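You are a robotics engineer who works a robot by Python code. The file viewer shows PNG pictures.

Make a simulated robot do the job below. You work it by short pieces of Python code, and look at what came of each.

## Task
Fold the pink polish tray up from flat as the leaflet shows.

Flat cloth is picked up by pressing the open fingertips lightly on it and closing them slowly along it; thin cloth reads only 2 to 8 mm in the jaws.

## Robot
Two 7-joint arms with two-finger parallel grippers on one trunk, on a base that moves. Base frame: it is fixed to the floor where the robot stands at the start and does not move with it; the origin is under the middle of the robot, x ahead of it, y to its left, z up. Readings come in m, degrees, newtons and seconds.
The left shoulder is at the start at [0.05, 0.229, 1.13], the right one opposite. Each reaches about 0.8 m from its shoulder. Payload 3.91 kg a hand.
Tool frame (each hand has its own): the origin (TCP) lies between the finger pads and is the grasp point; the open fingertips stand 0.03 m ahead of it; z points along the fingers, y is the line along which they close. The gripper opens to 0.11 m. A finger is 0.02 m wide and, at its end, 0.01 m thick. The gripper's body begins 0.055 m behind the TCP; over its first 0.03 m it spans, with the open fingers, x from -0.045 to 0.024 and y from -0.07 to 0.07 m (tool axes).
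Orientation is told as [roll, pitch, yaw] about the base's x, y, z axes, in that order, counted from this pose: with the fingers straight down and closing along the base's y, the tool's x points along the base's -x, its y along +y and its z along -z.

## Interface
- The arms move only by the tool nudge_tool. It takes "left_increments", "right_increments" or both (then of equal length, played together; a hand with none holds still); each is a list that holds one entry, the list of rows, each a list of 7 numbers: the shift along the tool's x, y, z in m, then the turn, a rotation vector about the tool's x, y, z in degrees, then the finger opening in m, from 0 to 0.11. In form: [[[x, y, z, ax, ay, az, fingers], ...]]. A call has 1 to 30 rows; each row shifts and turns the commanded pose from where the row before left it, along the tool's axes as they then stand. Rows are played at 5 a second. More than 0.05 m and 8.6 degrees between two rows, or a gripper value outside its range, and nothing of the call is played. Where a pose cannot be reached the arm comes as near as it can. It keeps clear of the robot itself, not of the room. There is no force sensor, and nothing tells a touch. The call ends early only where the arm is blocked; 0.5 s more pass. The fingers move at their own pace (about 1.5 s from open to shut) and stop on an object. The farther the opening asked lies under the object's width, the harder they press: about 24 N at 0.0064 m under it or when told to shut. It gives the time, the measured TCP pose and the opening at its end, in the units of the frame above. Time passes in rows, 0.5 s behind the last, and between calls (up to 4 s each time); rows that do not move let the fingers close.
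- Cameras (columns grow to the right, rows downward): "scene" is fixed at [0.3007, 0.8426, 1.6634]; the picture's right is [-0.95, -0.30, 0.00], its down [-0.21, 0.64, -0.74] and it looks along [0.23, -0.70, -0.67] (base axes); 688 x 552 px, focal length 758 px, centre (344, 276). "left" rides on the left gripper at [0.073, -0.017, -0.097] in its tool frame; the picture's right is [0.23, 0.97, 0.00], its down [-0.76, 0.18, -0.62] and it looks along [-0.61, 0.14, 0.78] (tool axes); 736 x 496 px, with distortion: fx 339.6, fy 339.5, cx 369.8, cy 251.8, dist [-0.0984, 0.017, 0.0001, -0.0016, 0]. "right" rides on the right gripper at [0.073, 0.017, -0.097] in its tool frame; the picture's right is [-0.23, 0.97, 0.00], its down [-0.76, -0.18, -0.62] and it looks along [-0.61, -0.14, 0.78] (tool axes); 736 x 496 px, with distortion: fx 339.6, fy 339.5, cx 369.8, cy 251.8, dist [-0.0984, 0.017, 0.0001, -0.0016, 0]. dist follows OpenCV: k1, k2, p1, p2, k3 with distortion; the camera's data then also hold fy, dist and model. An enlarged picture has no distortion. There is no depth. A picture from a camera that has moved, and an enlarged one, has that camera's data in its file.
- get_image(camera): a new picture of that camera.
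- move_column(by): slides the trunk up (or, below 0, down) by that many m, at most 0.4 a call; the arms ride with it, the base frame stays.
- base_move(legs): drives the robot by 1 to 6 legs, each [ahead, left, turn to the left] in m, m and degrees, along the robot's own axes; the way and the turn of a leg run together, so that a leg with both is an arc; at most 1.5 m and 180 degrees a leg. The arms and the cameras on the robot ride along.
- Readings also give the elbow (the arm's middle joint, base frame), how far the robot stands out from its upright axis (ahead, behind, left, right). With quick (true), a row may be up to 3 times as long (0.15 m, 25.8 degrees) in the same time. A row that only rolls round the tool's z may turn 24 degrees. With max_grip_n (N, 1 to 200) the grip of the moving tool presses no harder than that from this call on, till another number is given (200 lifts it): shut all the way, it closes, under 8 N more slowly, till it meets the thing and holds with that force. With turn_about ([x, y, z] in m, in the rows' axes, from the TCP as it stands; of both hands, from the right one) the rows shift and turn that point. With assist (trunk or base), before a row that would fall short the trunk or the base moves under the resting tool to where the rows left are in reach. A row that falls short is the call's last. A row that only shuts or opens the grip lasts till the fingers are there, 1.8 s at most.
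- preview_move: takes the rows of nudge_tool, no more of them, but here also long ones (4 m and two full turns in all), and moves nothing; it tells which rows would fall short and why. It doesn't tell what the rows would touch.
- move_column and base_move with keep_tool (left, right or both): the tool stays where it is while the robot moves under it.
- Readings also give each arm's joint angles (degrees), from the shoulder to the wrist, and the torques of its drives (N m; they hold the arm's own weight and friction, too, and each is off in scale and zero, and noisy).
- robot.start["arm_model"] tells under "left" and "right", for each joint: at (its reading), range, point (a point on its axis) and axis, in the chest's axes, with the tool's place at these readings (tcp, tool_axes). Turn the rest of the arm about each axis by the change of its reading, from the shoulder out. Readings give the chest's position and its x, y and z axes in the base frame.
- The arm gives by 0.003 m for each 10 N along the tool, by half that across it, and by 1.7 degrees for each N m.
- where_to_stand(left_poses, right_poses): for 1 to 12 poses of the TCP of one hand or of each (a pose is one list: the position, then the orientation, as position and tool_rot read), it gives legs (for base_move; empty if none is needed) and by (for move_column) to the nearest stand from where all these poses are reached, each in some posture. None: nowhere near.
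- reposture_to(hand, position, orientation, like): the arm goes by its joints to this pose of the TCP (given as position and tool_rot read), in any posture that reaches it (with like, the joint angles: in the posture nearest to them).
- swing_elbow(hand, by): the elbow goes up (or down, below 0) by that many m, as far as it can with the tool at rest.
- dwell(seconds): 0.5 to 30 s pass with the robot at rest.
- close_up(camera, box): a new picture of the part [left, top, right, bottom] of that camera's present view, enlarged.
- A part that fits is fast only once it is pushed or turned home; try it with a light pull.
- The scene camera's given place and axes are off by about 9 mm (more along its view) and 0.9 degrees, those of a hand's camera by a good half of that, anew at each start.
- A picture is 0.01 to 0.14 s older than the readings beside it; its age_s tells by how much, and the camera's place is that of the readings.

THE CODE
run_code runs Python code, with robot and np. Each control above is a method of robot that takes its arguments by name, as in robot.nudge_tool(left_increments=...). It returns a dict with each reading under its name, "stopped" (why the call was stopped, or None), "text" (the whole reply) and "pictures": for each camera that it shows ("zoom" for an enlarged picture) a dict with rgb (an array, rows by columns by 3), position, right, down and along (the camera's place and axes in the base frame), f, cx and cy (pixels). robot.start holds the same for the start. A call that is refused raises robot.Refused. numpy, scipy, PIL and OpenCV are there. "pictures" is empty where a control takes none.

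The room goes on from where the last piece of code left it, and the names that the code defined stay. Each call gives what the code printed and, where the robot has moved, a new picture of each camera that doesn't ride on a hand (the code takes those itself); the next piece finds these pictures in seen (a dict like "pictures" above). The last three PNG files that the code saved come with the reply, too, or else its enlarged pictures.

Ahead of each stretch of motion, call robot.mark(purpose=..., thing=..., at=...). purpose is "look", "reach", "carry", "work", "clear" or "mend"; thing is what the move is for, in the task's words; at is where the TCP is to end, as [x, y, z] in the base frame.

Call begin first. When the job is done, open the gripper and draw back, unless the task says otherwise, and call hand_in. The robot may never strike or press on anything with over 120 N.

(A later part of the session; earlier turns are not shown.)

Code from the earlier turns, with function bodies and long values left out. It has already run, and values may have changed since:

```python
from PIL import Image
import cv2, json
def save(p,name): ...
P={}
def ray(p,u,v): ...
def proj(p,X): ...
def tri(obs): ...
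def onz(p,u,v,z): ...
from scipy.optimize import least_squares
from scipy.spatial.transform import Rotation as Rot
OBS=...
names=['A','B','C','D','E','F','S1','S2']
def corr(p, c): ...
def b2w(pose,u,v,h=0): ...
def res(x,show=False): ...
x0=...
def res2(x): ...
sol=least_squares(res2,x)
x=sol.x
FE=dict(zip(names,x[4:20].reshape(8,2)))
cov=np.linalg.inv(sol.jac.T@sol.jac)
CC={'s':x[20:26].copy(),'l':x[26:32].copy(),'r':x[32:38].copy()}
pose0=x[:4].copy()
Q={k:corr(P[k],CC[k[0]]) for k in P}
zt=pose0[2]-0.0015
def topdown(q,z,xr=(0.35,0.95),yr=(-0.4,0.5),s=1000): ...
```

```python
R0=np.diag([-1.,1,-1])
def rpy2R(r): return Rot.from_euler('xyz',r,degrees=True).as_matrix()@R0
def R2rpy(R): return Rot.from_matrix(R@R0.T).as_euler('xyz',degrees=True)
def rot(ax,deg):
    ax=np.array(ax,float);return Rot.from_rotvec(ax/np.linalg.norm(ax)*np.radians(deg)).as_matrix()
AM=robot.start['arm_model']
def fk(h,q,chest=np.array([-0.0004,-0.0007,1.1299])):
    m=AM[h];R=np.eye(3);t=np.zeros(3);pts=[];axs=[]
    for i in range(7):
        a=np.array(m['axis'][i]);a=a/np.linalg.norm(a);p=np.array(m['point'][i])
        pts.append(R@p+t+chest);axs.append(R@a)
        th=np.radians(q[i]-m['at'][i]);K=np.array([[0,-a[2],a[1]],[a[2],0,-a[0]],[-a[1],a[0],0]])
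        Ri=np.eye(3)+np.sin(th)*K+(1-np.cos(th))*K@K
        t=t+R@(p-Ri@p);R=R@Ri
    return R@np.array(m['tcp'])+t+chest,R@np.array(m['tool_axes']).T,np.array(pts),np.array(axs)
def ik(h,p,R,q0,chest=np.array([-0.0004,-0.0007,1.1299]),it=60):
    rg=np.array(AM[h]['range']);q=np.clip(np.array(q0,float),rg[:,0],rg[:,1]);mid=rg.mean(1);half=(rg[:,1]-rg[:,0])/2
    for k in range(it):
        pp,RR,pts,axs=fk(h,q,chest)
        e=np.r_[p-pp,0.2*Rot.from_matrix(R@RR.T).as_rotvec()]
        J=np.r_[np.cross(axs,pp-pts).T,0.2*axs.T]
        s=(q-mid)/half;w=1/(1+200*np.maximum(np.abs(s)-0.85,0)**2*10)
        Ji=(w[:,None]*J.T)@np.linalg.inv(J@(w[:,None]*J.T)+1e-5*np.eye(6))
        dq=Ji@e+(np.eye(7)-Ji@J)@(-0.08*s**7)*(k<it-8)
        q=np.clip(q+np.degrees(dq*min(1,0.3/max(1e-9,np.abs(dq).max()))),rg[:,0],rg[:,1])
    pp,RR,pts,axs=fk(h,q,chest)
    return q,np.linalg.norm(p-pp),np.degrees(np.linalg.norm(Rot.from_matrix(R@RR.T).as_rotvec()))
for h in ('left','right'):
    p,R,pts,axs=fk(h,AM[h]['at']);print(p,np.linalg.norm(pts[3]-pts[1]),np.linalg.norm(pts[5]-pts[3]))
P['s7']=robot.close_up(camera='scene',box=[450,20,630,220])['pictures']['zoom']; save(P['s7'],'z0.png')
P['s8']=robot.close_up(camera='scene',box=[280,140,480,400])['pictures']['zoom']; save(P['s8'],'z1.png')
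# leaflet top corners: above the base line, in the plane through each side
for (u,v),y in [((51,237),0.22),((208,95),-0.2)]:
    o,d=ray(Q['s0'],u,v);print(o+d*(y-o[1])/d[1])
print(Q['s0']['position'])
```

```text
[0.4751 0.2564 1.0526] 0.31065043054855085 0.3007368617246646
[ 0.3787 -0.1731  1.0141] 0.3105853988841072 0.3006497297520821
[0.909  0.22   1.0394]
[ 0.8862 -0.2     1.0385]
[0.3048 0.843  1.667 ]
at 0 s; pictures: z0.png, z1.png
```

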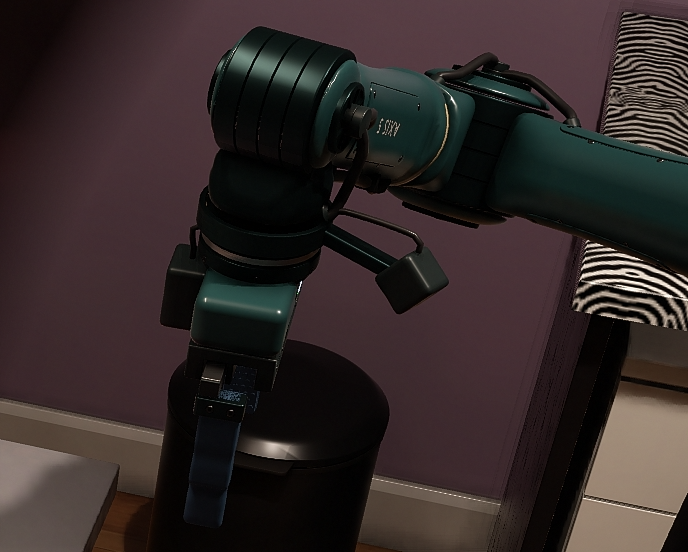

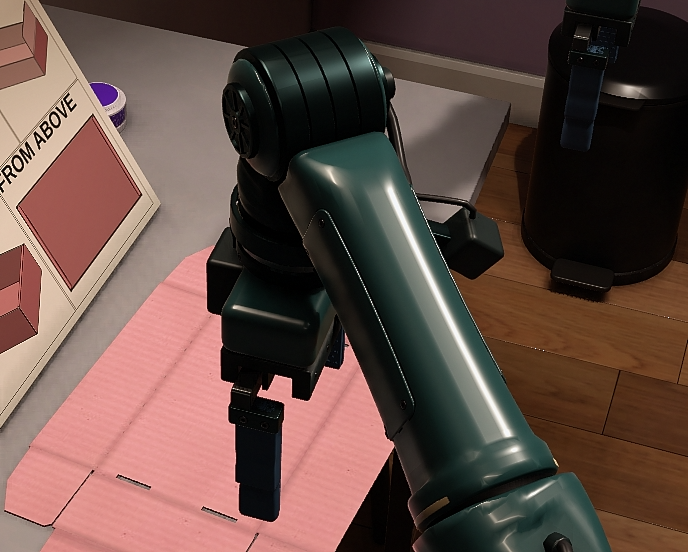

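```python
from scipy.spatial.transform import Slerp
S=robot.start
cmd={h:(np.array(S[h+'_position']),rpy2R(S[h+'_tool_rot']),0.11) for h in ('left','right')}
last=S
def meas(h,r=None):
    r=r or last
    return np.array(r[h+'_position']),rpy2R(r[h+'_tool_rot']),r[h+'_width']
def ang(Ra,Rb): return np.degrees(np.linalg.norm(Rot.from_matrix(Ra.T@Rb).as_rotvec()))
def lerp(a,b,s):
    return (a[0]+(b[0]-a[0])*s, a[1]@Rot.from_rotvec(Rot.from_matrix(a[1].T@b[1]).as_rotvec()*s).as_matrix(), a[2]+(b[2]-a[2])*s)
def plan(wps,v=0.035,w=7.5,blend=2.0,start=None):
    """wps: list of dicts hand->(p,R,width), optional 'v','w','n'. Returns hand->list of poses, one a row, corners rounded."""
    start=start or cmd
    hands=[h for h in ('left','right') if any(h in x for x in wps)]
    keys=[{h:start[h] for h in hands}];T=[0.]
    for x in wps:
        k={h:x.get(h,keys[-1][h]) for h in hands}
        d=max(max(np.linalg.norm(k[h][0]-keys[-1][h][0])/x.get('v',v),ang(k[h][1],keys[-1][h][1])/x.get('w',w)) for h in hands)
        T.append(T[-1]+max(d,x.get('n',0),1e-3));keys.append(k)
    T=np.array(T);n=int(np.ceil(T[-1]+blend-1e-6));T=T*(n-blend)/T[-1]
    def at(h,t):
        t=min(max(t,0),T[-1]);i=min(np.searchsorted(T,t,side='right')-1,len(T)-2)
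        return lerp(keys[i][h],keys[i+1][h],(t-T[i])/(T[i+1]-T[i]))
    out={h:[] for h in hands}
    for h in hands:
        for r in range(1,n+1):
            ps=[at(h,t) for t in np.linspace(r-blend,r,9)]
            out[h].append((np.mean([p[0] for p in ps],0),Rot.from_matrix([p[1] for p in ps]).mean().as_matrix(),float(np.mean([p[2] for p in ps]))))
    return out
def rows_of(h,poses,start=None):
    p,R,_=(start or cmd)[h];rows=[]
    for q,Rq,w in poses:
        rows.append([*map(float,R.T@(q-p)),*map(float,np.degrees(Rot.from_matrix(R.T@Rq).as_rotvec())),float(np.clip(w,0,0.11))]);p,R=q,Rq
    return rows
def report(r):
    print('t',r['time'],'stopped',r['stopped'])
    for h in ('left','right'):
        p,R,w=meas(h,r);print(h,p,'err mm',np.round((p-cmd[h][0])*1000,1),'deg',np.round(np.degrees(Rot.from_matrix(R@cmd[h][1].T).as_rotvec()),1),'w',w,'q',r[h+'_joint angles'],'tq',r[h+'_joint torques'])
def go(path,quiet=False,**kw):
    global last
    n=len(next(iter(path.values())));m=int(np.ceil(n/30));cuts=np.linspace(0,n,m+1).round().astype(int)
    for a,b in zip(cuts[:-1],cuts[1:]):
        r=robot.nudge_tool(**{h+'_increments':[rows_of(h,path[h][a:b])] for h in path},**kw);last=r
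        for h in path: cmd[h]=path[h][b-1]
        if r['stopped']:
            print(r['text']);report(r);raise RuntimeError('stopped')
    if not quiet: report(r)
    return r
def prev(path,step=1):
    n=len(next(iter(path.values())));idx=list(range(step-1,n,step))
    if idx[-1]!=n-1: idx.append(n-1)
    r=robot.preview_move(**{h+'_increments':[rows_of(h,[path[h][i] for i in idx])] for h in path})
    print(n,'rows:',r['text'][:900]);return r
def iktrack(path,q0=None,every=3):
    out={}
    for h in path:
        q=np.array((q0 or {}).get(h,last[h+'_joint angles']))
        for i,(p,R,w) in enumerate(path[h]):
            q,e,a=ik(h,p,R,q,chest=np.array(last['chest position']),it=20)
            if i%every==0 or i==len(path[h])-1 or e>0.002: print(h,i,p,np.round(q),round(e,4),round(a,1),'elbow',np.round(fk(h,q,np.array(last['chest position']))[2][3],2))
        out[h]=q
    return out
# tray frame: columns v (far), u (left), n (up); origin mid-plane of the base
HW,HL,HH=0.0674,0.1045,0.0556
def trayR(yaw=0,tilt=0): return rot([0,0,1],yaw)@rot([0,1,0],-tilt)
def wallgrip(T,sv,a,ut,ht,lam,side,wd):
    c,Rb=T;ev,eu,en=Rb.T
    w=sv*ev*np.cos(np.radians(a))+en*np.sin(np.radians(a))
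    cl,sl=np.cos(np.radians(lam)),np.sin(np.radians(lam))
    z=-w*cl-side*eu*sl;xx=w*sl-side*eu*cl
    tip=c+sv*HW*ev+ut*eu+ht*w
    return (tip-0.03*z,np.stack([xx,np.cross(z,xx),z],1),wd)
T0=(pose0[:3]-[0,0,0.00075],trayR(np.degrees(pose0[3])))
LAM=45
gR=wallgrip(T0,-1,0,-0.068,HH-0.016,LAM,-1,0.036)
preR=(gR[0]-0.045*gR[1][:,2],gR[1],0.036)
print(gR[0],R2rpy(gR[1]),'tip',gR[0]+0.03*gR[1][:,2],'lead corner',gR[0]+0.03*gR[1][:,2]-0.01*gR[1][:,0])
pa=plan([{'right':preR}]);q=iktrack(pa);prev(pa)
```

```text
[ 0.4498 -0.0484  0.7768] [ 90.       0.     -52.1578] tip [ 0.4735 -0.03    0.7768] lead corner [ 0.4796 -0.0379  0.7768]
right 0 [ 0.3804 -0.1706  1.0095] [  92.   49.  -79.  120.  -82.   99. -107.] 0.0 0.0 elbow [ 0.27 -0.45  1.14]
right 3 [ 0.3871 -0.1518  0.9633] [  86.   58.  -83.  127.  -93.   75. -101.] 0.0 0.0 elbow [ 0.23 -0.48  1.12]
right 6 [ 0.3945 -0.1312  0.9124] [  71.   64.  -85.  132. -115.   49.  -89.] 0.0 0.0 elbow [ 0.19 -0.5   1.08]
right 9 [ 0.4019 -0.1105  0.8616] [  23.   58.  -53.  129. -144.   33.  -83.] 0.0 0.0 elbow [ 0.13 -0.48  0.97]
right 12 [ 0.4093 -0.0898  0.8107] [  -7.   35.  -31.  116. -135.   13. -115.] 0.0 0.0 elbow [ 0.03 -0.4   0.87]
right 15 [ 0.4142 -0.076   0.7768] [  -0.   35.  -47.  102. -124.  -17. -122.] 0.0 0.0 elbow [ 0.06 -0.4   0.87]
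16 rows: every row is in reach
at 0 s; pictures: scene
```

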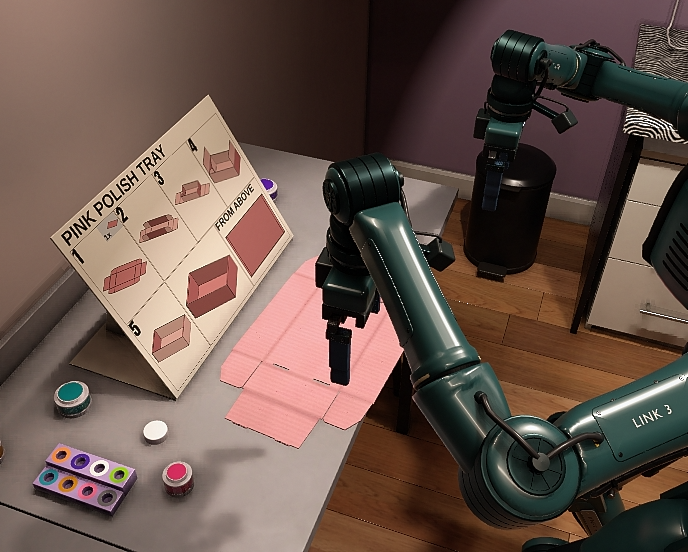

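```python
UR,HR=-0.068,HH-0.016
UL,HLt=0.066,HH-0.026
LAML=45
T1=(np.array([0.43,0.03,0.95]),trayR(0,38))
T2=(np.array([0.56,0.02,0.7768+0.03]),trayR(0,0))
def fold_path(n,a0,a1,Ta,Tb,wR=0.0,wL=0.0):
    out={'left':[],'right':[]}
    for i in range(1,n+1):
        s=i/n;s=0.5*s+0.5*(3*s*s-2*s**3)
        T=lerp((Ta[0],Ta[1],0),(Tb[0],Tb[1],0),s)[:2];a=a0+(a1-a0)*s
        out['right'].append(wallgrip(T,-1,a,UR,HR,LAM,-1,wR));out['left'].append(wallgrip(T,1,a,UL,HLt,LAML,1,wL))
    return out
gL=wallgrip(T1,1,0,UL,HLt,LAML,1,0.04);preL=(gL[0]-0.06*gL[1][:,2],gL[1],0.04)
R1=wallgrip(T1,-1,0,UR,HR,LAM,-1,0)
full=plan([{'right':preR},{'right':gR},{'right':R1,'left':preL},{'left':gL}],v=0.06,w=15,blend=0.01)
fp=fold_path(10,0,112,T1,T2)
for h in full: full[h]+=fp[h]
iktrack(full,every=2);prev(full,2)
print(gL[0],R2rpy(gL[1]),preL[0])
```

```text
left 0 [0.4747 0.2571 1.0529] [ 106.   50.  -92.   95.  -79.  100. -134.] 0.0 0.0 elbow [0.25 0.45 1.19]
left 2 [0.4747 0.2571 1.0529] [ 110.   50.  -98.   95.  -76.   97. -135.] 0.0 0.0 elbow [0.25 0.45 1.2 ]
left 4 [0.4747 0.2571 1.0529] [ 112.   50. -100.   95.  -75.   96. -135.] 0.0 0.0 elbow [0.25 0.45 1.21]
left 6 [0.4747 0.2571 1.0529] [ 113.   50. -102.   95.  -75.   95. -135.] 0.0 0.0 elbow [0.25 0.45 1.21]
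left 8 [0.4884 0.2408 1.0522] [ 115.   39. -110.   80.  -62.   99. -125.] 0.0 0.0 elbow [0.28 0.41 1.23]
left 10 [0.5079 0.2175 1.0513] [ 116.   24. -130.   57.  -36.  105. -116.] 0.0 0.0 elbow [0.32 0.34 1.25]
left 12 [0.5275 0.1943 1.0503] [ 107.   13. -142.   30.  -12.  115.  -99.] 0.0147 4.6 elbow [0.35 0.28 1.2 ]
left 13 [0.5372 0.1827 1.0498] [  99.    9. -139.   15.   -5.  115.  -85.] 0.0383 12.9 elbow [0.36 0.26 1.16]
left 14 [0.547  0.171  1.0494] [  99.   13. -133.   21.   -1.  115.  -68.] 0.015 8.2 elbow [0.35 0.28 1.16]
left 15 [0.556  0.1589 1.0484] [  95.   13. -125.   17.   -0.  115.  -52.] 0.0117 5.7 elbow [0.35 0.28 1.15]
left 16 [0.5232 0.1172 1.0228] [  98.   22. -119.   44.   -6.  102.  -49.] 0.0 0.0 elbow [0.34 0.33 1.16]
left 18 [0.5399 0.1157 1.0027] [  95.   23. -111.   45.  -18.   96.  -55.] 0.0 0.0 elbow [0.34 0.33 1.15]
left 20 [0.5614 0.1135 0.9696] [  93.   26. -106.   51.  -28.   83.  -64.] 0.0 0.0 elbow [0.34 0.35 1.14]
left 22 [0.5816 0.111  0.9278] [  88.   30. -102.   59.  -39.   66.  -74.] 0.0 0.0 elbow [0.33 0.37 1.12]
left 24 [0.5978 0.1087 0.8853] [ 82.  33. -98.  65. -48.  50. -83.] 0.0 0.0 elbow [0.32 0.38 1.09]
left 26 [0.6084 0.1072 0.8539] [ 76.  34. -94.  67. -53.  40. -91.] 0.0 0.0 elbow [0.31 0.39 1.06]
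right 0 [ 0.3847 -0.1585  0.9796] [  67.   49.  -56.  125.  -96.   98. -104.] 0.0 0.0 elbow [ 0.25 -0.45  1.06]
right 2 [ 0.3948 -0.1302  0.9101] [  45.   60.  -56.  132. -118.   59.  -96.] 0.0 0.0 elbow [ 0.18 -0.49  1.02]
right 4 [ 0.4049 -0.102   0.8406] [   1.   45.  -34.  125. -142.   29. -100.] 0.0 0.0 elbow [ 0.07 -0.44  0.9 ]
right 6 [ 0.4218 -0.0701  0.7768] [  -1.   32.  -44.  101. -131.  -14. -116.] 0.0 0.0 elbow [ 0.06 -0.38  0.86]
right 8 [ 0.4296 -0.0502  0.7925] [   5.   32.  -51.   99. -127.  -20. -122.] 0.0 0.0 elbow [ 0.09 -0.38  0.86]
right 10 [ 0.4007 -0.0528  0.815 ] [   7.   37.  -58.  102. -128.  -30. -127.] 0.0 0.0 elbow [ 0.09 -0.4   0.88]
right 12 [ 0.3719 -0.0554  0.8375] [   9.   41.  -64.  105. -130.  -38. -131.] 0.0 0.0 elbow [ 0.1  -0.42  0.89]
right 14 [ 0.3431 -0.058   0.86  ] [  11.   45.  -69.  108. -134.  -45. -135.] 0.0 0.0 elbow [ 0.1  -0.44  0.9 ]
right 16 [ 0.329  -0.0592  0.8711] [  14.   47.  -73.  110. -134.  -49. -138.] 0.0 0.0 elbow [ 0.11 -0.44  0.91]
right 18 [ 0.3341 -0.0607  0.8763] [   6.   50.  -64.  122. -111.  -30. -143.] 0.0 0.0 elbow [ 0.08 -0.46  0.92]
right 20 [ 0.3595 -0.063   0.8882] [  68.   55. -118.  135.  -47.  -43. -151.] 0.0 0.0 elbow [ 0.22 -0.47  1.05]
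right 22 [ 0.4114 -0.0655  0.8942] [ 101.   48. -130.  126.   11.  -17. -149.] 0.0 0.0 elbow [ 0.27 -0.45  1.16]
right 24 [ 0.4723 -0.0677  0.8826] [ 101.   37. -127.   96.  -31.   30.  -75.] 0.0 0.0 elbow [ 0.3  -0.4   1.17]
right 26 [ 0.5154 -0.0692  0.8632] [  87.   27. -113.   65.  -27.   63.  -69.] 0.0 0.0 elbow [ 0.33 -0.35  1.11]
27 rows: left hand would fall short: row 7, 8, 9 (row 7: joint 3, 6 at its end (1 is at the shoulder); short by 0.022 m and 22.0 degrees; another posture of the arm reaches the last pose; with assist the robot looks for a place from which the rows are in reach)
[0.5232 0.1172 1.0228] [ 61.0814  25.8068 128.2385] [0.5566 0.1596 1.0489]
at 0 s; pictures: scene
```

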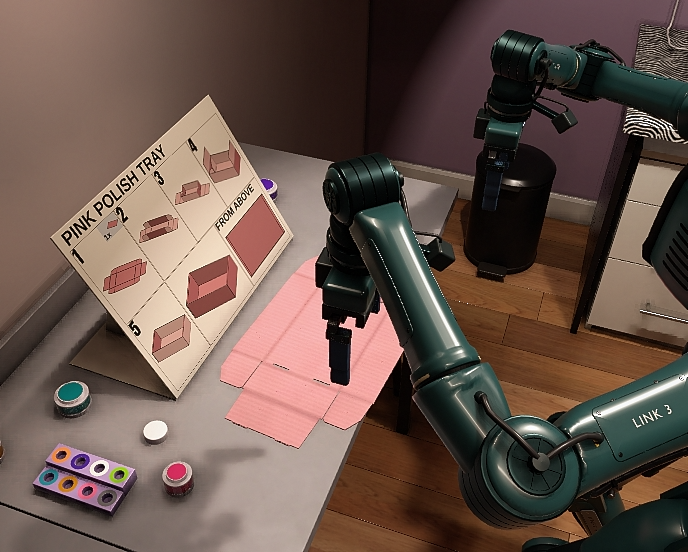

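```python
for c,yaw,tilt in [((0.42,0.03,0.92),20,35),((0.44,0.03,0.91),28,30)]:
    T1=(np.array(c),trayR(yaw,tilt))
    gL=wallgrip(T1,1,0,UL,HLt,LAML,1,0.04);preL=(gL[0]-0.055*gL[1][:,2],gL[1],0.04)
    R1=wallgrip(T1,-1,0,UR,HR,LAM,-1,0)
    full=plan([{'right':preR},{'right':gR},{'right':R1,'left':preL},{'left':gL}],v=0.06,w=15,blend=0.01)
    fp=fold_path(10,0,112,T1,T2)
    for h in full: full[h]+=fp[h]
    iktrack(full,every=2);r=prev(full,1)
print({k:v for k,v in r.items() if k!='pictures'})
```

```text
left 0 [0.4747 0.2571 1.0529] [ 106.   50.  -92.   95.  -79.  100. -134.] 0.0 0.0 elbow [0.25 0.45 1.19]
left 2 [0.4747 0.2571 1.0529] [ 110.   50.  -98.   95.  -76.   97. -135.] 0.0 0.0 elbow [0.25 0.45 1.2 ]
left 4 [0.4747 0.2571 1.0529] [ 112.   50. -100.   95.  -75.   96. -135.] 0.0 0.0 elbow [0.25 0.45 1.21]
left 6 [0.4747 0.2571 1.0529] [ 113.   50. -102.   95.  -75.   95. -135.] 0.0 0.0 elbow [0.25 0.45 1.21]
left 8 [0.4782 0.2472 1.0464] [ 114.   43. -108.   84.  -63.   99. -123.] 0.0 0.0 elbow [0.27 0.43 1.22]
left 10 [0.4831 0.2337 1.0374] [ 115.   35. -121.   69.  -42.  101. -109.] 0.0 0.0 elbow [0.29 0.39 1.23]
left 12 [0.4879 0.2201 1.0284] [ 111.   33. -127.   60.  -25.  103.  -90.] 0.0 0.0 elbow [0.31 0.38 1.22]
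left 14 [0.4928 0.2066 1.0194] [ 103.   38. -118.   60.  -18.   99.  -64.] 0.0 0.0 elbow [0.3  0.41 1.18]
left 16 [0.4976 0.193  1.0104] [  97.   47. -111.   69.  -13.   84.  -38.] 0.0 0.0 elbow [0.28 0.44 1.15]
left 18 [0.4916 0.1423 0.9824] [  92.   45. -105.   76.  -20.   74.  -37.] 0.0 0.0 elbow [0.28 0.43 1.13]
left 20 [0.5209 0.1334 0.9637] [  91.   41. -102.   72.  -31.   71.  -44.] 0.0 0.0 elbow [0.3  0.42 1.13]
left 22 [0.5527 0.1227 0.9347] [ 88.  37. -99.  70. -43.  64. -55.] 0.0 0.0 elbow [0.31 0.4  1.12]
left 24 [0.5807 0.1139 0.8991] [ 83.  36. -95.  70. -52.  54. -68.] 0.0 0.0 elbow [0.31 0.39 1.09]
left 26 [0.6016 0.1086 0.8658] [ 76.  35. -91.  68. -58.  45. -83.] 0.0 0.0 elbow [0.31 0.39 1.06]
left 27 [0.6084 0.1072 0.8539] [ 73.  34. -89.  67. -59.  42. -88.] 0.0 0.0 elbow [0.3  0.39 1.05]
right 0 [ 0.3848 -0.1584  0.9794] [  67.   49.  -56.  125.  -96.   98. -104.] 0.0 0.0 elbow [ 0.25 -0.45  1.06]
right 2 [ 0.3949 -0.1299  0.9094] [  44.   60.  -56.  132. -118.   58.  -96.] 0.0 0.0 elbow [ 0.18 -0.49  1.02]
right 4 [ 0.4051 -0.1015  0.8394] [   1.   44.  -33.  124. -142.   28. -101.] 0.0 0.0 elbow [ 0.07 -0.44  0.9 ]
right 6 [ 0.4241 -0.0684  0.7768] [  -1.   32.  -44.  101. -130.  -14. -117.] 0.0 0.0 elbow [ 0.06 -0.38  0.86]
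right 8 [ 0.4348 -0.0547  0.7874] [  11.   35.  -57.   97. -127.  -23. -116.] 0.0 0.0 elbow [ 0.11 -0.4   0.87]
right 10 [ 0.4142 -0.0634  0.802 ] [  19.   42.  -71.   97. -129.  -35. -113.] 0.0 0.0 elbow [ 0.14 -0.42  0.9 ]
right 12 [ 0.3937 -0.0721  0.8167] [  27.   46.  -82.   97. -132.  -45. -111.] 0.0 0.0 elbow [ 0.16 -0.44  0.93]
right 14 [ 0.3731 -0.0808  0.8313] [  35.   48.  -92.   96. -136.  -55. -111.] 0.0 0.0 elbow [ 0.17 -0.45  0.95]
right 16 [ 0.3526 -0.0894  0.8459] [  42.   50. -101.   96. -139.  -63. -112.] 0.0 0.0 elbow [ 0.19 -0.45  0.97]
right 18 [ 0.3519 -0.0906  0.8494] [  45.   53. -104.  103. -133.  -56. -111.] 0.0 0.0 elbow [ 0.19 -0.47  0.98]
right 20 [ 0.3617 -0.0894  0.8625] [  47.   62.  -99.  119. -112.  -28. -108.] 0.0 0.0 elbow [ 0.17 -0.49  1.02]
right 22 [ 0.3954 -0.0827  0.8786] [  83.   58. -120.  125.  -31.  -10. -139.] 0.0 0.0 elbow [ 0.22 -0.48  1.1 ]
right 24 [ 0.449  -0.0746  0.8821] [ 103.   42. -131.  107.  -35.   17.  -88.] 0.0 0.0 elbow [ 0.29 -0.43  1.17]
right 26 [ 0.4989 -0.0701  0.8702] [  92.   32. -118.   78.  -28.   51.  -73.] 0.0 0.0 elbow [ 0.32 -0.38  1.13]
right 27 [ 0.5154 -0.0692  0.8632] [  87.   27. -113.   65.  -27.   63.  -69.] 0.0 0.0 elbow [ 0.33 -0.35  1.11]
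28 rows: every row is in reach
left 0 [0.4747 0.2571 1.0529] [ 106.   50.  -92.   95.  -79.  100. -134.] 0.0 0.0 elbow [0.25 0.45 1.19]
left 2 [0.4747 0.2571 1.0529] [ 110.   50.  -98.   95.  -76.   97. -135.] 0.0 0.0 elbow [0.25 0.45 1.2 ]
left 4 [0.4747 0.2571 1.0529] [ 112.   50. -100.   95.  -75.   96. -135.] 0.0 0.0 elbow [0.25 0.45 1.21]
left 6 [0.4747 0.2571 1.0529] [ 113.   50. -102.   95.  -75.   95. -135.] 0.0 0.0 elbow [0.25 0.45 1.21]
left 8 [0.478  0.2506 1.0448] [ 113.   44. -106.   85.  -65.   99. -125.] 0.0 0.0 elbow [0.27 0.43 1.22]
left 10 [0.4831 0.2406 1.0324] [ 114.   37. -119.   71.  -45.  101. -112.] 0.0 0.0 elbow [0.29 0.4  1.23]
left 12 [0.4881 0.2305 1.02  ] [ 110.   33. -127.   60.  -27.  103.  -96.] 0.0 0.0 elbow [0.3  0.39 1.21]
left 14 [0.4932 0.2205 1.0075] [ 102.   38. -120.   58.  -18.  101.  -71.] 0.0 0.0 elbow [0.3  0.4  1.18]
left 16 [0.4983 0.2105 0.9951] [  95.   46. -112.   65.  -13.   89.  -46.] 0.0 0.0 elbow [0.28 0.44 1.14]
left 18 [0.4894 0.1551 0.9691] [  89.   49. -106.   78.  -13.   70.  -33.] 0.0 0.0 elbow [0.27 0.45 1.12]
left 20 [0.5134 0.147  0.9591] [  88.   44. -102.   73.  -24.   70.  -36.] 0.0 0.0 elbow [0.28 0.43 1.12]
left 22 [0.5439 0.1341 0.9399] [  88.   39. -100.   69.  -36.   67.  -46.] 0.0 0.0 elbow [0.3  0.41 1.12]
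left 24 [0.5721 0.121  0.9116] [ 85.  36. -97.  69. -48.  59. -59.] 0.0 0.0 elbow [0.31 0.4  1.1 ]
left 26 [0.5941 0.1119 0.8793] [ 79.  35. -93.  69. -56.  49. -74.] 0.0 0.0 elbow [0.31 0.39 1.08]
left 28 [0.6084 0.1072 0.8539] [ 72.  34. -88.  67. -59.  42. -88.] 0.0 0.0 elbow [0.3  0.39 1.05]
right 0 [ 0.3847 -0.1586  0.9801] [  67.   49.  -57.  125.  -95.   98. -104.] 0.0 0.0 elbow [ 0.25 -0.45  1.06]
right 2 [ 0.3946 -0.1308  0.9115] [  46.   60.  -57.  132. -117.   59.  -96.] 0.0 0.0 elbow [ 0.18 -0.49  1.02]
right 4 [ 0.4046 -0.1029  0.8429] [   2.   46.  -34.  125. -142.   30.  -99.] 0.0 0.0 elbow [ 0.08 -0.44  0.91]
right 6 [ 0.4175 -0.0735  0.7768] [  -2.   33.  -44.  102. -131.  -14. -116.] 0.0 0.0 elbow [ 0.06 -0.39  0.86]
right 8 [ 0.4415 -0.055   0.7855] [  12.   35.  -57.   96. -126.  -21. -115.] 0.0 0.0 elbow [ 0.11 -0.4   0.88]
right 10 [ 0.4287 -0.0652  0.7988] [  23.   42.  -73.   95. -128.  -33. -108.] 0.0 0.0 elbow [ 0.15 -0.42  0.91]
right 12 [ 0.416  -0.0753  0.8122] [  33.   46.  -86.   94. -132.  -44. -103.] 0.0 0.0 elbow [ 0.18 -0.44  0.94]
right 14 [ 0.4033 -0.0854  0.8255] [  42.   48.  -96.   92. -135.  -53. -100.] 0.0 0.0 elbow [ 0.2  -0.45  0.96]
right 16 [ 0.3906 -0.0956  0.8389] [  50.   48. -105.   91. -139.  -62.  -99.] 0.0 0.0 elbow [ 0.22 -0.45  0.98]
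right 18 [ 0.3838 -0.1009  0.8459] [  55.   48. -112.   90. -139.  -67.  -99.] 0.0 0.0 elbow [ 0.23 -0.45  1.  ]
right 20 [ 0.3833 -0.1014  0.8549] [  60.   56. -113.  105. -131.  -45.  -92.] 0.0 0.0 elbow [ 0.21 -0.48  1.03]
right 22 [ 0.3979 -0.0949  0.8709] [  70.   62. -110.  119. -116.  -12.  -76.] 0.0 0.0 elbow [ 0.2  -0.49  1.07]
right 24 [ 0.4352 -0.0829  0.8817] [ 108.   43. -141.  113. -148.   -8.   11.] 0.0 0.0 elbow [ 0.28 -0.43  1.19]
right 25 [ 0.4589 -0.0774  0.8811] [ 113.   31. -147.  103. -162.  -21.   48.] 0.0044 0.5 elbow [ 0.31 -0.38  1.22]
right 26 [ 0.4818 -0.0732  0.8765] [ 112.   23. -147.   90. -164.  -36.   68.] 0.024 3.0 elbow [ 0.32 -0.34  1.22]
right 27 [ 0.5014 -0.0706  0.8698] [ 107.   18. -147.   77. -164.  -50.   81.] 0.029 4.0 elbow [ 0.34 -0.31  1.2 ]
right 28 [ 0.5154 -0.0692  0.8632] [ 102.   14. -147.   65. -164.  -60.   89.] 0.0258 4.0 elbow [ 0.35 -0.3   1.18]
29 rows: right hand would fall short: row 27, 28, 29 (row 27: joint 3, 5 at its end (1 is at the shoulder); short by 0.022 m and 15.0 degrees; another posture of the arm reaches the last pose; with assist the robot looks for a place from which the rows are in reach)
{'stopped': None, 'text': 'right hand would fall short: row 27, 28, 29 (row 27: joint 3, 5 at its end (1 is at the shoulder); short by 0.022 m and 15.0 degrees; another posture of the arm reaches the last pose; with assist the robot looks for a place from which the rows are in reach)', 'right hand would fall short': 'row 27, 28, 29 (row 27: joint 3, 5 at its end (1 is at the shoulder); short by 0.022 m and 15.0 degrees; another posture of the arm reaches the last pose; with assist the robot looks for a place from which the rows are in reach)'}
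at 0 s; pictures: scene
```

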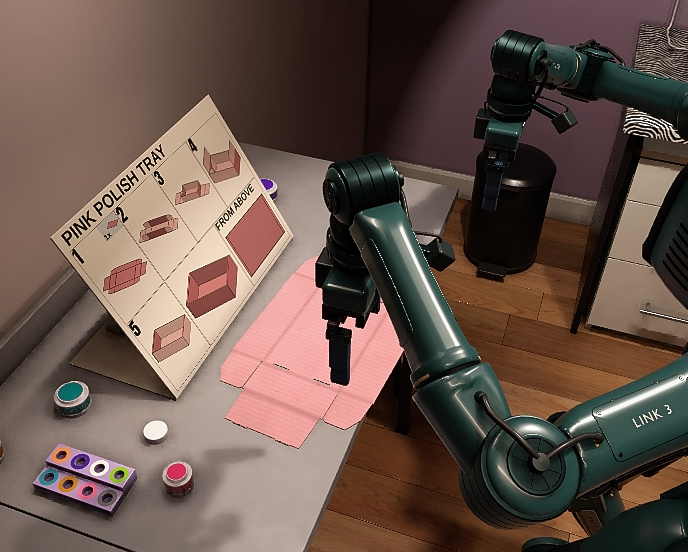

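```python
def build(LAM_,LAML_,c,yaw,tilt):
    global LAM,LAML,T1,gR,preR,gL,preL,R1,HR
    LAM,LAML=LAM_,LAML_
    HR=HH-0.018
    gR=wallgrip(T0,-1,0,UR,HR,LAM,-1,0.036);preR=(gR[0]-0.045*gR[1][:,2],gR[1],0.036)
    T1=(np.array(c),trayR(yaw,tilt))
    gL=wallgrip(T1,1,0,UL,HLt,LAML,1,0.04);preL=(gL[0]-0.055*gL[1][:,2],gL[1],0.04)
    R1=wallgrip(T1,-1,0,UR,HR,LAM,-1,0)
    full=plan([{'right':preR},{'right':gR},{'right':R1,'left':preL},{'left':gL}],v=0.06,w=15,blend=0.01)
    fp=fold_path(10,0,112,T1,T2)
    for h in full: full[h]+=fp[h]
    return full
for a in [(25,50,(0.42,0.05,0.92),14,30)]:
    full=build(*a);iktrack(full,every=1);r=prev(full,1)
print('lead corner',gR[0]+0.03*gR[1][:,2]-0.01*gR[1][:,0])
```

```text
left 0 [0.4747 0.2571 1.0529] [ 106.   50.  -92.   95.  -79.  100. -134.] 0.0 0.0 elbow [0.25 0.45 1.19]
left 1 [0.4747 0.2571 1.0529] [ 109.   50.  -96.   95.  -77.   98. -135.] 0.0 0.0 elbow [0.25 0.45 1.2 ]
left 2 [0.4747 0.2571 1.0529] [ 110.   50.  -98.   95.  -76.   97. -135.] 0.0 0.0 elbow [0.25 0.45 1.2 ]
left 3 [0.4747 0.2571 1.0529] [ 112.   50.  -99.   95.  -76.   96. -135.] 0.0 0.0 elbow [0.25 0.45 1.21]
left 4 [0.4747 0.2571 1.0529] [ 112.   50. -100.   95.  -75.   96. -135.] 0.0 0.0 elbow [0.25 0.45 1.21]
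left 5 [0.4747 0.2571 1.0529] [ 113.   50. -101.   95.  -75.   95. -135.] 0.0 0.0 elbow [0.25 0.45 1.21]
left 6 [0.4747 0.2571 1.0529] [ 113.   50. -102.   95.  -75.   95. -135.] 0.0 0.0 elbow [0.25 0.45 1.21]
left 7 [0.4747 0.2571 1.0529] [ 114.   50. -102.   95.  -74.   95. -136.] 0.0 0.0 elbow [0.25 0.45 1.21]
left 8 [0.4777 0.2536 1.0488] [ 113.   46. -104.   89.  -70.   98. -130.] 0.0 0.0 elbow [0.26 0.44 1.22]
left 9 [0.4819 0.2487 1.0429] [ 114.   41. -111.   80.  -60.  100. -124.] 0.0 0.0 elbow [0.28 0.42 1.22]
left 10 [0.4861 0.2438 1.0371] [ 116.   36. -120.   72.  -49.  101. -119.] 0.0 0.0 elbow [0.29 0.4  1.23]
left 11 [0.4903 0.2388 1.0312] [ 115.   31. -128.   63.  -37.  103. -113.] 0.0 0.0 elbow [0.3  0.37 1.23]
left 12 [0.4945 0.2339 1.0254] [ 112.   29. -130.   56.  -28.  107. -105.] 0.0 0.0 elbow [0.31 0.36 1.22]
left 13 [0.4987 0.229  1.0195] [ 108.   28. -131.   50.  -20.  110.  -95.] 0.0 0.0 elbow [0.32 0.36 1.2 ]
left 14 [0.5029 0.2241 1.0137] [ 104.   28. -130.   46.  -13.  110.  -83.] 0.0 0.0 elbow [0.32 0.36 1.18]
left 15 [0.5071 0.2191 1.0078] [ 101.   31. -127.   46.   -8.  108.  -70.] 0.0 0.0 elbow [0.32 0.37 1.17]
left 16 [0.5113 0.2142 1.002 ] [  97.   35. -120.   50.   -7.  103.  -56.] 0.0 0.0 elbow [0.31 0.39 1.15]
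left 17 [0.5155 0.2093 0.9961] [  93.   41. -114.   55.   -6.   94.  -43.] 0.0 0.0 elbow [0.3  0.42 1.14]
left 18 [0.4962 0.1607 0.9781] [  91.   42. -110.   67.   -9.   83.  -40.] 0.0 0.0 elbow [0.29 0.42 1.13]
left 19 [0.5056 0.1571 0.973 ] [  90.   41. -107.   65.  -14.   82.  -42.] 0.0 0.0 elbow [0.3  0.42 1.12]
left 20 [0.5179 0.152  0.9655] [  89.   40. -104.   64.  -19.   81.  -46.] 0.0 0.0 elbow [0.3  0.41 1.12]
left 21 [0.5317 0.1458 0.9555] [  88.   38. -102.   63.  -24.   78.  -51.] 0.0 0.0 elbow [0.31 0.4  1.12]
left 22 [0.5459 0.139  0.9431] [  87.   37. -100.   62.  -30.   74.  -57.] 0.0 0.0 elbow [0.31 0.4  1.11]
left 23 [0.5597 0.1322 0.9285] [ 85.  36. -98.  63. -35.  68. -63.] 0.0 0.0 elbow [0.31 0.4  1.11]
left 24 [0.5726 0.1257 0.9122] [ 83.  36. -97.  64. -40.  62. -70.] 0.0 0.0 elbow [0.31 0.39 1.1 ]
left 25 [0.5843 0.12   0.895 ] [ 80.  35. -94.  65. -44.  56. -78.] 0.0 0.0 elbow [0.31 0.39 1.08]
left 26 [0.5945 0.1152 0.8783] [ 77.  35. -92.  65. -47.  51. -85.] 0.0 0.0 elbow [0.31 0.39 1.07]
left 27 [0.603  0.1115 0.8634] [ 74.  35. -89.  64. -49.  46. -92.] 0.0 0.0 elbow [0.31 0.39 1.05]
left 28 [0.6091 0.109  0.8521] [ 71.  34. -87.  63. -50.  44. -98.] 0.0 0.0 elbow [0.3  0.38 1.04]
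right 0 [ 0.3829 -0.1567  0.9828] [  71.   49.  -60.  126.  -96.   98. -100.] 0.0 0.0 elbow [ 0.26 -0.45  1.07]
right 1 [ 0.3862 -0.1409  0.9512] [  63.   54.  -61.  132. -109.   82.  -92.] 0.0 0.0 elbow [ 0.23 -0.47  1.05]
right 2 [ 0.3894 -0.125   0.9197] [  53.   58.  -64.  137. -127.   67.  -81.] 0.0 0.0 elbow [ 0.2  -0.48  1.03]
right 3 [ 0.3926 -0.1092  0.8881] [  24.   51.  -47.  137. -151.   61.  -79.] 0.0 0.0 elbow [ 0.15 -0.46  0.95]
right 4 [ 0.3959 -0.0933  0.8566] [ -17.  -10.   -5.  133. -157.   65. -142.] 0.0 0.0 elbow [-0.02 -0.17  0.83]
right 5 [ 0.3991 -0.0775  0.825 ] [ -25.  -12.   -7.  124. -147.   39. -149.] 0.0 0.0 elbow [-0.06 -0.16  0.85]
right 6 [ 0.4023 -0.0616  0.7935] [ -24.   -1.  -18.  111. -137.    7. -145.] 0.0 0.0 elbow [-0.06 -0.22  0.84]
right 7 [ 0.4303 -0.0448  0.7768] [ -16.    2.  -25.   99. -132.  -10. -143.] 0.0 0.0 elbow [-0.02 -0.23  0.83]
right 8 [ 0.4383 -0.0407  0.7823] [ -13.    5.  -28.   98. -131.  -12. -141.] 0.0 0.0 elbow [-0.   -0.25  0.82]
right 9 [ 0.4262 -0.0424  0.7902] [ -12.   11.  -33.   99. -130.  -17. -139.] 0.0 0.0 elbow [ 0.   -0.28  0.83]
right 10 [ 0.4141 -0.044   0.7981] [ -10.   16.  -37.  100. -129.  -22. -137.] 0.0 0.0 elbow [ 0.01 -0.3   0.83]
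right 11 [ 0.4019 -0.0457  0.806 ] [  -9.   21.  -42.  102. -129.  -26. -135.] 0.0 0.0 elbow [ 0.02 -0.33  0.84]
right 12 [ 0.3898 -0.0474  0.8139] [  -7.   25.  -46.  102. -130.  -31. -134.] 0.0 0.0 elbow [ 0.03 -0.35  0.84]
right 13 [ 0.3777 -0.0491  0.8218] [  -5.   29.  -50.  103. -130.  -35. -133.] 0.0 0.0 elbow [ 0.04 -0.37  0.85]
right 14 [ 0.3655 -0.0508  0.8297] [  -3.   32.  -54.  104. -131.  -39. -132.] 0.0 0.0 elbow [ 0.05 -0.38  0.86]
right 15 [ 0.3534 -0.0525  0.8377] [  -1.   35.  -58.  105. -132.  -43. -131.] 0.0 0.0 elbow [ 0.06 -0.39  0.87]
right 16 [ 0.3413 -0.0542  0.8456] [   2.   38.  -62.  106. -133.  -47. -131.] 0.0 0.0 elbow [ 0.07 -0.41  0.88]
right 17 [ 0.3291 -0.0559  0.8535] [   4.   40.  -66.  106. -134.  -51. -131.] 0.0 0.0 elbow [ 0.08 -0.42  0.88]
right 18 [ 0.3284 -0.056   0.8539] [   6.   41.  -68.  106. -132.  -52. -132.] 0.0 0.0 elbow [ 0.08 -0.42  0.89]
right 19 [ 0.3304 -0.0575  0.8576] [   2.   43.  -65.  114. -123.  -42. -137.] 0.0 0.0 elbow [ 0.07 -0.43  0.89]
right 20 [ 0.3356 -0.059   0.8637] [ -10.   40.  -49.  123. -107.  -24. -150.] 0.0 0.0 elbow [ 0.02 -0.42  0.88]
right 21 [ 0.346  -0.0598  0.8717] [  59.   47. -121.  132.  -57.  -66. -158.] 0.0 0.0 elbow [ 0.24 -0.44  1.01]
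right 22 [ 0.3631 -0.0598  0.8803] [  80.   43. -130.  138.  -29.  -65. -152.] 0.0 0.0 elbow [ 0.28 -0.43  1.08]
right 23 [ 0.3867 -0.0594  0.8872] [  96.   41. -129.  136.    2.  -52. -151.] 0.0 0.0 elbow [ 0.3  -0.42  1.14]
right 24 [ 0.4154 -0.0588  0.8903] [ 111.   34. -135.  127.   35.  -32. -155.] 0.0 0.0 elbow [ 0.3  -0.39  1.21]
right 25 [ 0.446  -0.0586  0.8886] [ 123.   19. -147.  112.  -68.   12.  -30.] 0.0 0.0 elbow [ 0.31 -0.32  1.28]
right 26 [ 0.475  -0.059   0.8828] [ 106.   27. -127.   94.  -54.   41.  -47.] 0.0 0.0 elbow [ 0.33 -0.36  1.2 ]
right 27 [ 0.4994 -0.0598  0.8746] [  96.   23. -117.   76.  -47.   60.  -53.] 0.0 0.0 elbow [ 0.34 -0.34  1.15]
right 28 [ 0.5169 -0.0607  0.8669] [  90.   18. -112.   60.  -44.   74.  -56.] 0.0 0.0 elbow [ 0.35 -0.31  1.12]
29 rows: right hand would fall short: row 7, 8, 9, 10, 11 (row 7: the arm would meet the robot's body; short by 0.027 m and 11.0 degrees; another posture of the arm reaches the last pose; with assist the robot looks for a place from which the rows are in reach)
lead corner [ 0.4785 -0.0398  0.7768]
at 0 s; pictures: scene
```

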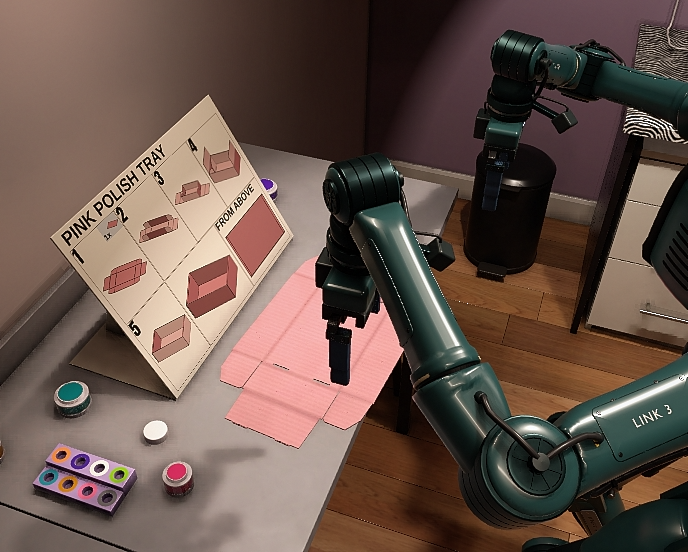

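```python
full=build(45,47,(0.42,0.03,0.92),17,34)
HR=HH-0.016
gR=wallgrip(T0,-1,0,UR,HR,LAM,-1,0.036);preR=(gR[0]-0.04*gR[1][:,2],gR[1],0.036)
r=prev(full,1)
def shot(cam,name=None,box=None):
    r=robot.close_up(camera=cam,box=box) if box else robot.get_image(camera=cam)
    p=r['pictures']['zoom' if box else cam];q=corr(p,CC[cam[0]]);q['raw']=p;q['cam']=cam
    if name: save(p,name)
    return q
pa=plan([{'right':preR}]);r=prev(pa)
if 'every row' in r['text']:
    robot.mark(purpose='reach',thing='near long wall of the pink polish tray',at=gR[0].tolist())
    go(pa)
    Q['a']=shot('right','z0.png')
```

```text
28 rows: every row is in reach
16 rows: every row is in reach
t 4.1 stopped None
left [0.4747 0.2571 1.0529] err mm [0. 0. 0.] deg [0. 0. 0.] w 0.1099 q [83.9, 46.6, -60.6, 95.2, -92.2, 115.2, -133.0] tq [12.49, 1.61, 4.91, 0.87, -0.06, -0.16, -0.06]
right [ 0.4186 -0.0727  0.7766] err mm [ 0.4  0.3 -0.2] deg [ 0.2 -0.2  0.2] w 0.0366 q [-6.2, 28.2, -36.8, 101.3, -159.0, -11.2, -92.5] tq [1.34, 2.51, 3.67, 7.36, 0.29, -0.88, 0.08]
at 4 s; pictures: scene, z0.png
```

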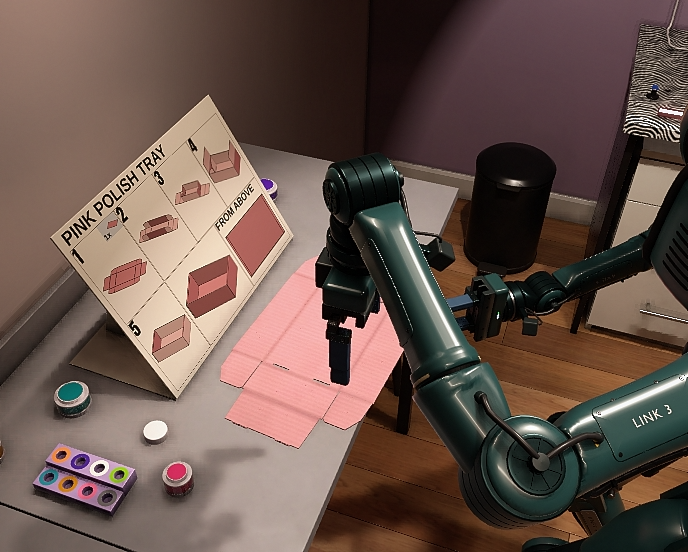

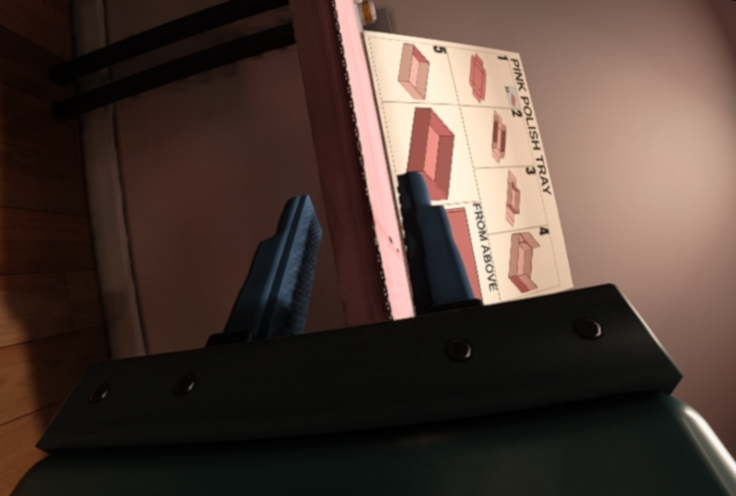

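```python
EW,SP,IF=0.0575,0.0055,0.0555   # end wall, spine, inner flap
UE=0.1052
def tray_polys(T,an=0,af=0,ears=(0,0,0,0),ends=((0,0,0),(0,0,0))):
    """ears: (R near,R far,L near,L far); ends: (right,left) each (wall,spine,flap)"""
    c,Rb=T;ev,eu,en=Rb.T;out={}
    out['base']=np.array([c+a*HW*ev+b*HL*eu for a,b in[(1,1),(1,-1),(-1,-1),(-1,1)]])
    for su in(-1,1):
        for sv in(-1,1): out[f'slot{su}{sv}']=np.array([c+su*a*eu+sv*b*ev for a,b in[(0.0998,0.0213),(0.1034,0.0213),(0.1034,0.0489),(0.0998,0.0489)]])
    for sv,a in((-1,an),(1,af)):
        a=np.radians(a);w=sv*ev*np.cos(a)+en*np.sin(a);n=-sv*ev*np.sin(a)+en*np.cos(a);o=c+sv*HW*ev
        out[f'wall{sv}']=np.array([o+HL*eu,o+HL*eu+HH*w,o-HL*eu+HH*w,o-HL*eu])
        for su in(-1,1):
            e=np.radians(ears[(su>0)*2+(sv>0)]);d=su*eu*np.cos(e)+n*np.sin(e);oo=o+su*HL*eu
            out[f'ear{su}{sv}']=np.array([oo+l*d+h*w for l,h in[(0,0.0005),(0.058,0.0005),(0.0613,0.004),(0.0613,0.0382),(0.0369,0.0515),(0,0.0535)]])
    for su,(a,b,g) in((-1,ends[0]),(1,ends[1])):
        o=c+su*UE*eu;t=0
        for nm,l,hw,x in(('end',EW,0.0667,a),('spine',SP,0.062,b),('flap',IF,0.0608,g)):
            t+=np.radians(x);d=su*eu*np.cos(t)+en*np.sin(t)
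            out[f'{nm}{su}']=np.array([o+hw*ev,o+hw*ev+l*d,o-hw*ev+l*d,o-hw*ev]);o=o+l*d
    return out
def finger_polys(pose):
    p,R,w=pose;out={}
    for s in(-1,1):
        out[f'pad{s}']=np.array([p+R@np.array([a,s*w/2,b]) for a,b in[(-.01,-.03),(-.01,.03),(.01,.03),(.01,-.03)]])
        out[f'tip{s}']=np.array([p+R@np.array([a,s*(w/2+b),.03]) for a,b in[(-.01,0),(-.01,.01),(.01,.01),(.01,0)]])
    return out
def overlay(q,name,*sets,scale=1):
    im=np.ascontiguousarray(np.asarray(q['rgb']).astype(np.uint8)).copy()
    if scale!=1: im=cv2.resize(im,None,fx=scale,fy=scale,interpolation=cv2.INTER_CUBIC)
    for polys,col in zip(sets,[(0,255,0),(255,255,0),(0,255,255)]):
        for k,pl in polys.items():
            for a,b in zip(pl,np.roll(pl,-1,0)):
                X=np.linspace(a,b,12);D=X-q['position'];z=D@q['along']
                ok=(z>0.02)&(np.linalg.norm(D,axis=1)<z*2.2)
                if ok.sum()<2: continue
                uv=(proj(q,X[ok])+0.5)*scale-0.5;cv2.polylines(im,[np.round(uv*8).astype(np.int32)],False,col,1,cv2.LINE_AA,3)
    Image.fromarray(im).save(name)
Q['a1']=shot('right','z1.png',[250,90,490,330])
overlay(Q['a1'],'z0.png',tray_polys(T0),finger_polys(meas('right')))
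Q['a2']=shot('scene',None,[420,260,560,370]);overlay(Q['a2'],'z2.png',tray_polys(T0),finger_polys(meas('right')))
```

```text
at 4 s; pictures: z1.png, z0.png, z2.png
```

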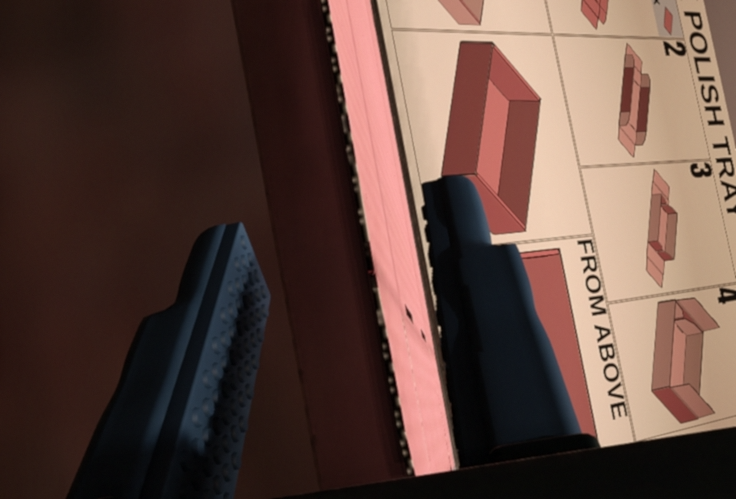

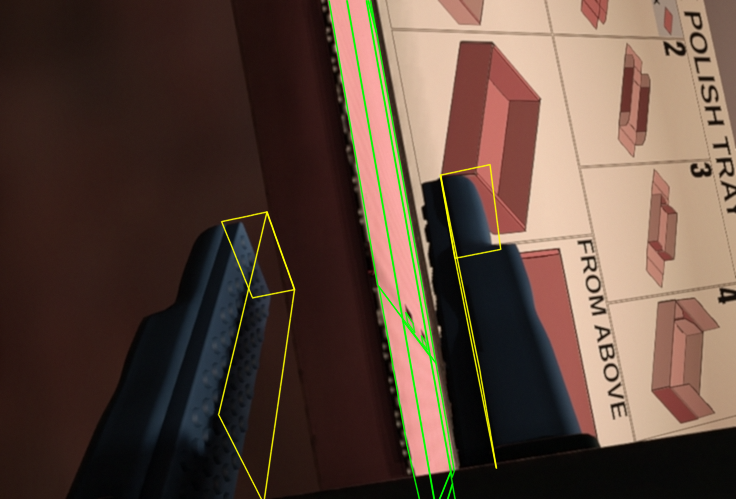

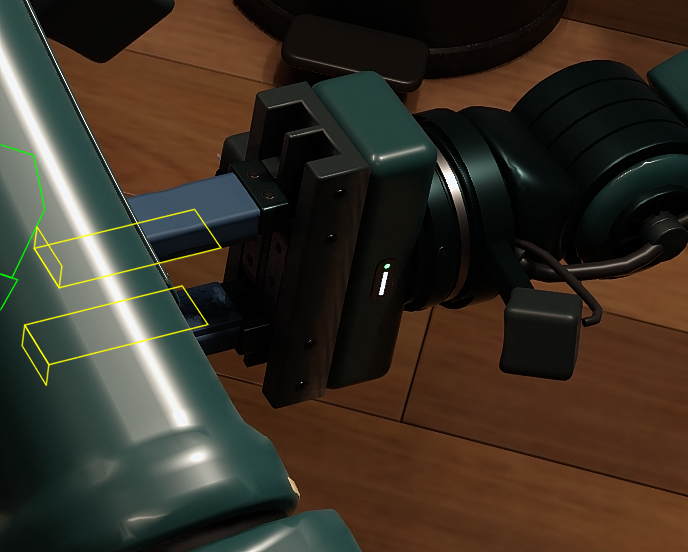

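```python
P['a1']=Q['a1']['raw']
mR0,mL0,mRa=meas('right',S),meas('left',S),meas('right')
FOBS=[('a1','r',mRa,1,-1,241,222,3),('a1','r',mRa,-1,-1,270,296,4),('a1','r',mRa,1,1,423,183,3),
('r0','r',mR0,1,-1,229,213,1.5),('r0','r',mR0,-1,-1,247,247,1.5),('r2','r',mR0,1,1,462,75,3),('r2','r',mR0,-1,1,463,187,4),
('l2','l',mL0,1,-1,257,282,3),('l2','l',mL0,-1,-1,259,372,4),('l0','l',mL0,1,1,487,218,1.5),('l0','l',mL0,-1,1,472,247,1.5)]
def linedist(q,A,B,u,v):
    a,b=proj(q,[A,B]);d=(b-a)/np.linalg.norm(b-a);return (u-a[0])*d[1]-(v-a[1])*d[0]
def res3(xx,show=False):
    x=xx[:38];out=list(res2(x));C={'s':x[20:26],'l':x[26:32],'r':x[32:38]};hw,dy,tz=xx[38:41]
    for k,c,m,sx,sy,u,v,sg in FOBS:
        e=proj(corr(P[k],C[c]),m[0]+m[1]@np.array([sx*hw,sy*(m[2]/2+dy),tz]))[0]-[u,v];out+=list(e/sg)
        if show: print(k,e)
    out+=[(hw-0.0095)/0.001,dy/0.0007,(tz-0.0295)/0.0007]
    q=corr(P['a1'],C['r']);vB=x[7]
    for u,v in[(329,0),(372,260),(411,470)]:
        e=linedist(q,b2w(x[:4],-0.1,-vB),b2w(x[:4],0.05,-vB),u,v);out.append(e/2)
        if show: print('edge',e)
    for u,v in[(373,0),(453,460)]:
        e=linedist(q,b2w(x[:4],-0.1,vB),b2w(x[:4],0.1,vB),u,v);out.append(e/2)
        if show: print('far edge',e)
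    return np.array(out)
sol=least_squares(res3,np.r_[x,0.01,0,0.03]);xx=sol.x;res3(xx,True);x=xx[:38]
print(sol.cost,x[:4],np.degrees(x[3]),xx[38:]);FE=dict(zip(names,x[4:20].reshape(8,2)));print(FE);print(x[20:].reshape(3,6))
cov=np.linalg.inv(sol.jac.T@sol.jac);print(np.sqrt(np.diag(cov))[:8])
CC={'s':x[20:26].copy(),'l':x[26:32].copy(),'r':x[32:38].copy()};pose0=x[:4].copy()
Q={k:corr(P[k],CC['r' if k[0]=='a' else k[0]]) for k in P}
zt=pose0[2]-0.0015
for k,u,v in [('s4',398,551),('s4',444,446),('l2',392,95),('l2',735,188),('r2',0,187),('r2',300,131)]:
    print(k,onz(Q[k],u,v,zt))
T0=(pose0[:3]-[0,0,0.00075],trayR(np.degrees(pose0[3])))
overlay(Q['a1'],'z0.png',tray_polys(T0),finger_polys(meas('right')))
```

```text
a1 [ 6.8906 -0.8734]
a1 [ 5.2695 -2.4535]
a1 [1.6618 0.7996]
r0 [-1.2226 -0.7466]
r0 [-0.4934 -1.1249]
r2 [-3.4032  2.4281]
r2 [-3.3061 -2.3869]
l2 [-2.3903 -0.8555]
l2 [-2.6821 -0.3798]
l0 [ 2.6451 -1.3256]
l0 [0.9191 2.0337]
edge 0.05168396462004665
edge 1.6665787342232854
edge -1.2367510837959017
far edge -3.0017210036059154
far edge -0.14847069085428188
57.06373543269238 [ 0.5862  0.0276  0.781  -0.1245] -7.13418692856038 [0.0095 0.0006 0.0293]
{'A': array([0.1042, 0.0671]), 'B': array([0.1037, 0.1225]), 'C': array([0.1407, 0.1185]), 'D': array([0.165 , 0.1053]), 'E': array([0.163 , 0.0664]), 'F': array([0.2229, 0.0606]), 'S1': array([0.1012, 0.0488]), 'S2': array([0.1011, 0.0212])}
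[[-0.0047 -0.0035 -0.0026  0.0159  0.0021 -0.017 ]
 [ 0.0025 -0.0009 -0.0042  0.0033 -0.005   0.002 ]
 [ 0.004   0.001  -0.0002  0.005   0.0044 -0.0001]]
[0.0007 0.0004 0.0004 0.0015 0.0002 0.0002 0.0002 0.0003]
s4 [0.489  0.2121 0.7795]
s4 [0.4882 0.1862 0.7795]
l2 [0.4881 0.1861 0.7795]
l2 [0.4921 0.3499 0.7795]
r2 [ 0.4763 -0.2573  0.7795]
r2 [ 0.4796 -0.1263  0.7795]
at 4 s; pictures: z0.png
```

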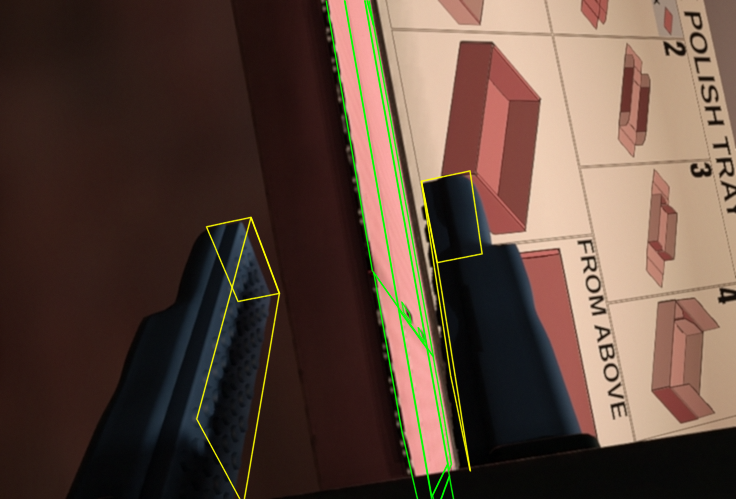

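```python
HW,HL,HH=0.0671,0.1040,0.0554;UE=0.1048
ZT=0.7795
UR,HR=-0.070,HH-0.0175
gR=wallgrip(T0,-1,0,UR,HR,LAM,-1,0.024);gR=(gR[0]+[0,0,0.0005],gR[1],0.024)
print('lead corner',gR[0]+0.03*gR[1][:,2]-0.01*gR[1][:,0])
pa=plan([{'right':gR}],v=0.015)
pa['right']+=[(gR[0],gR[1],0.0)]
robot.mark(purpose='reach',thing='near long wall of the pink polish tray',at=gR[0].tolist())
go(pa)
Q['b']=shot('right',None,[250,90,490,330]);overlay(Q['b'],'z0.png',tray_polys(T0),finger_polys(meas('right')))
Q['b1']=shot('left',None,[0,0,390,263]);overlay(Q['b1'],'z1.png',tray_polys(T0),finger_polys(meas('right')))
```

```text
lead corner [ 0.4795 -0.0367  0.7807]
t 6.2 stopped None
left [0.4747 0.2571 1.0529] err mm [0. 0. 0.] deg [0. 0. 0.] w 0.1099 q [84.0, 46.6, -60.6, 95.1, -92.2, 115.2, -133.0] tq [13.1, 1.4, 4.45, 0.84, -0.03, -0.04, -0.02]
right [ 0.4487 -0.0463  0.7806] err mm [-0.9  1.  -0.1] deg [0.2 0.1 0. ] w 0.0012 q [1.4, 25.3, -41.3, 97.2, -141.6, -9.0, -108.1] tq [2.54, 0.77, 3.69, 7.18, 0.23, -0.91, 0.09]
at 6 s; pictures: scene, z0.png, z1.png
```

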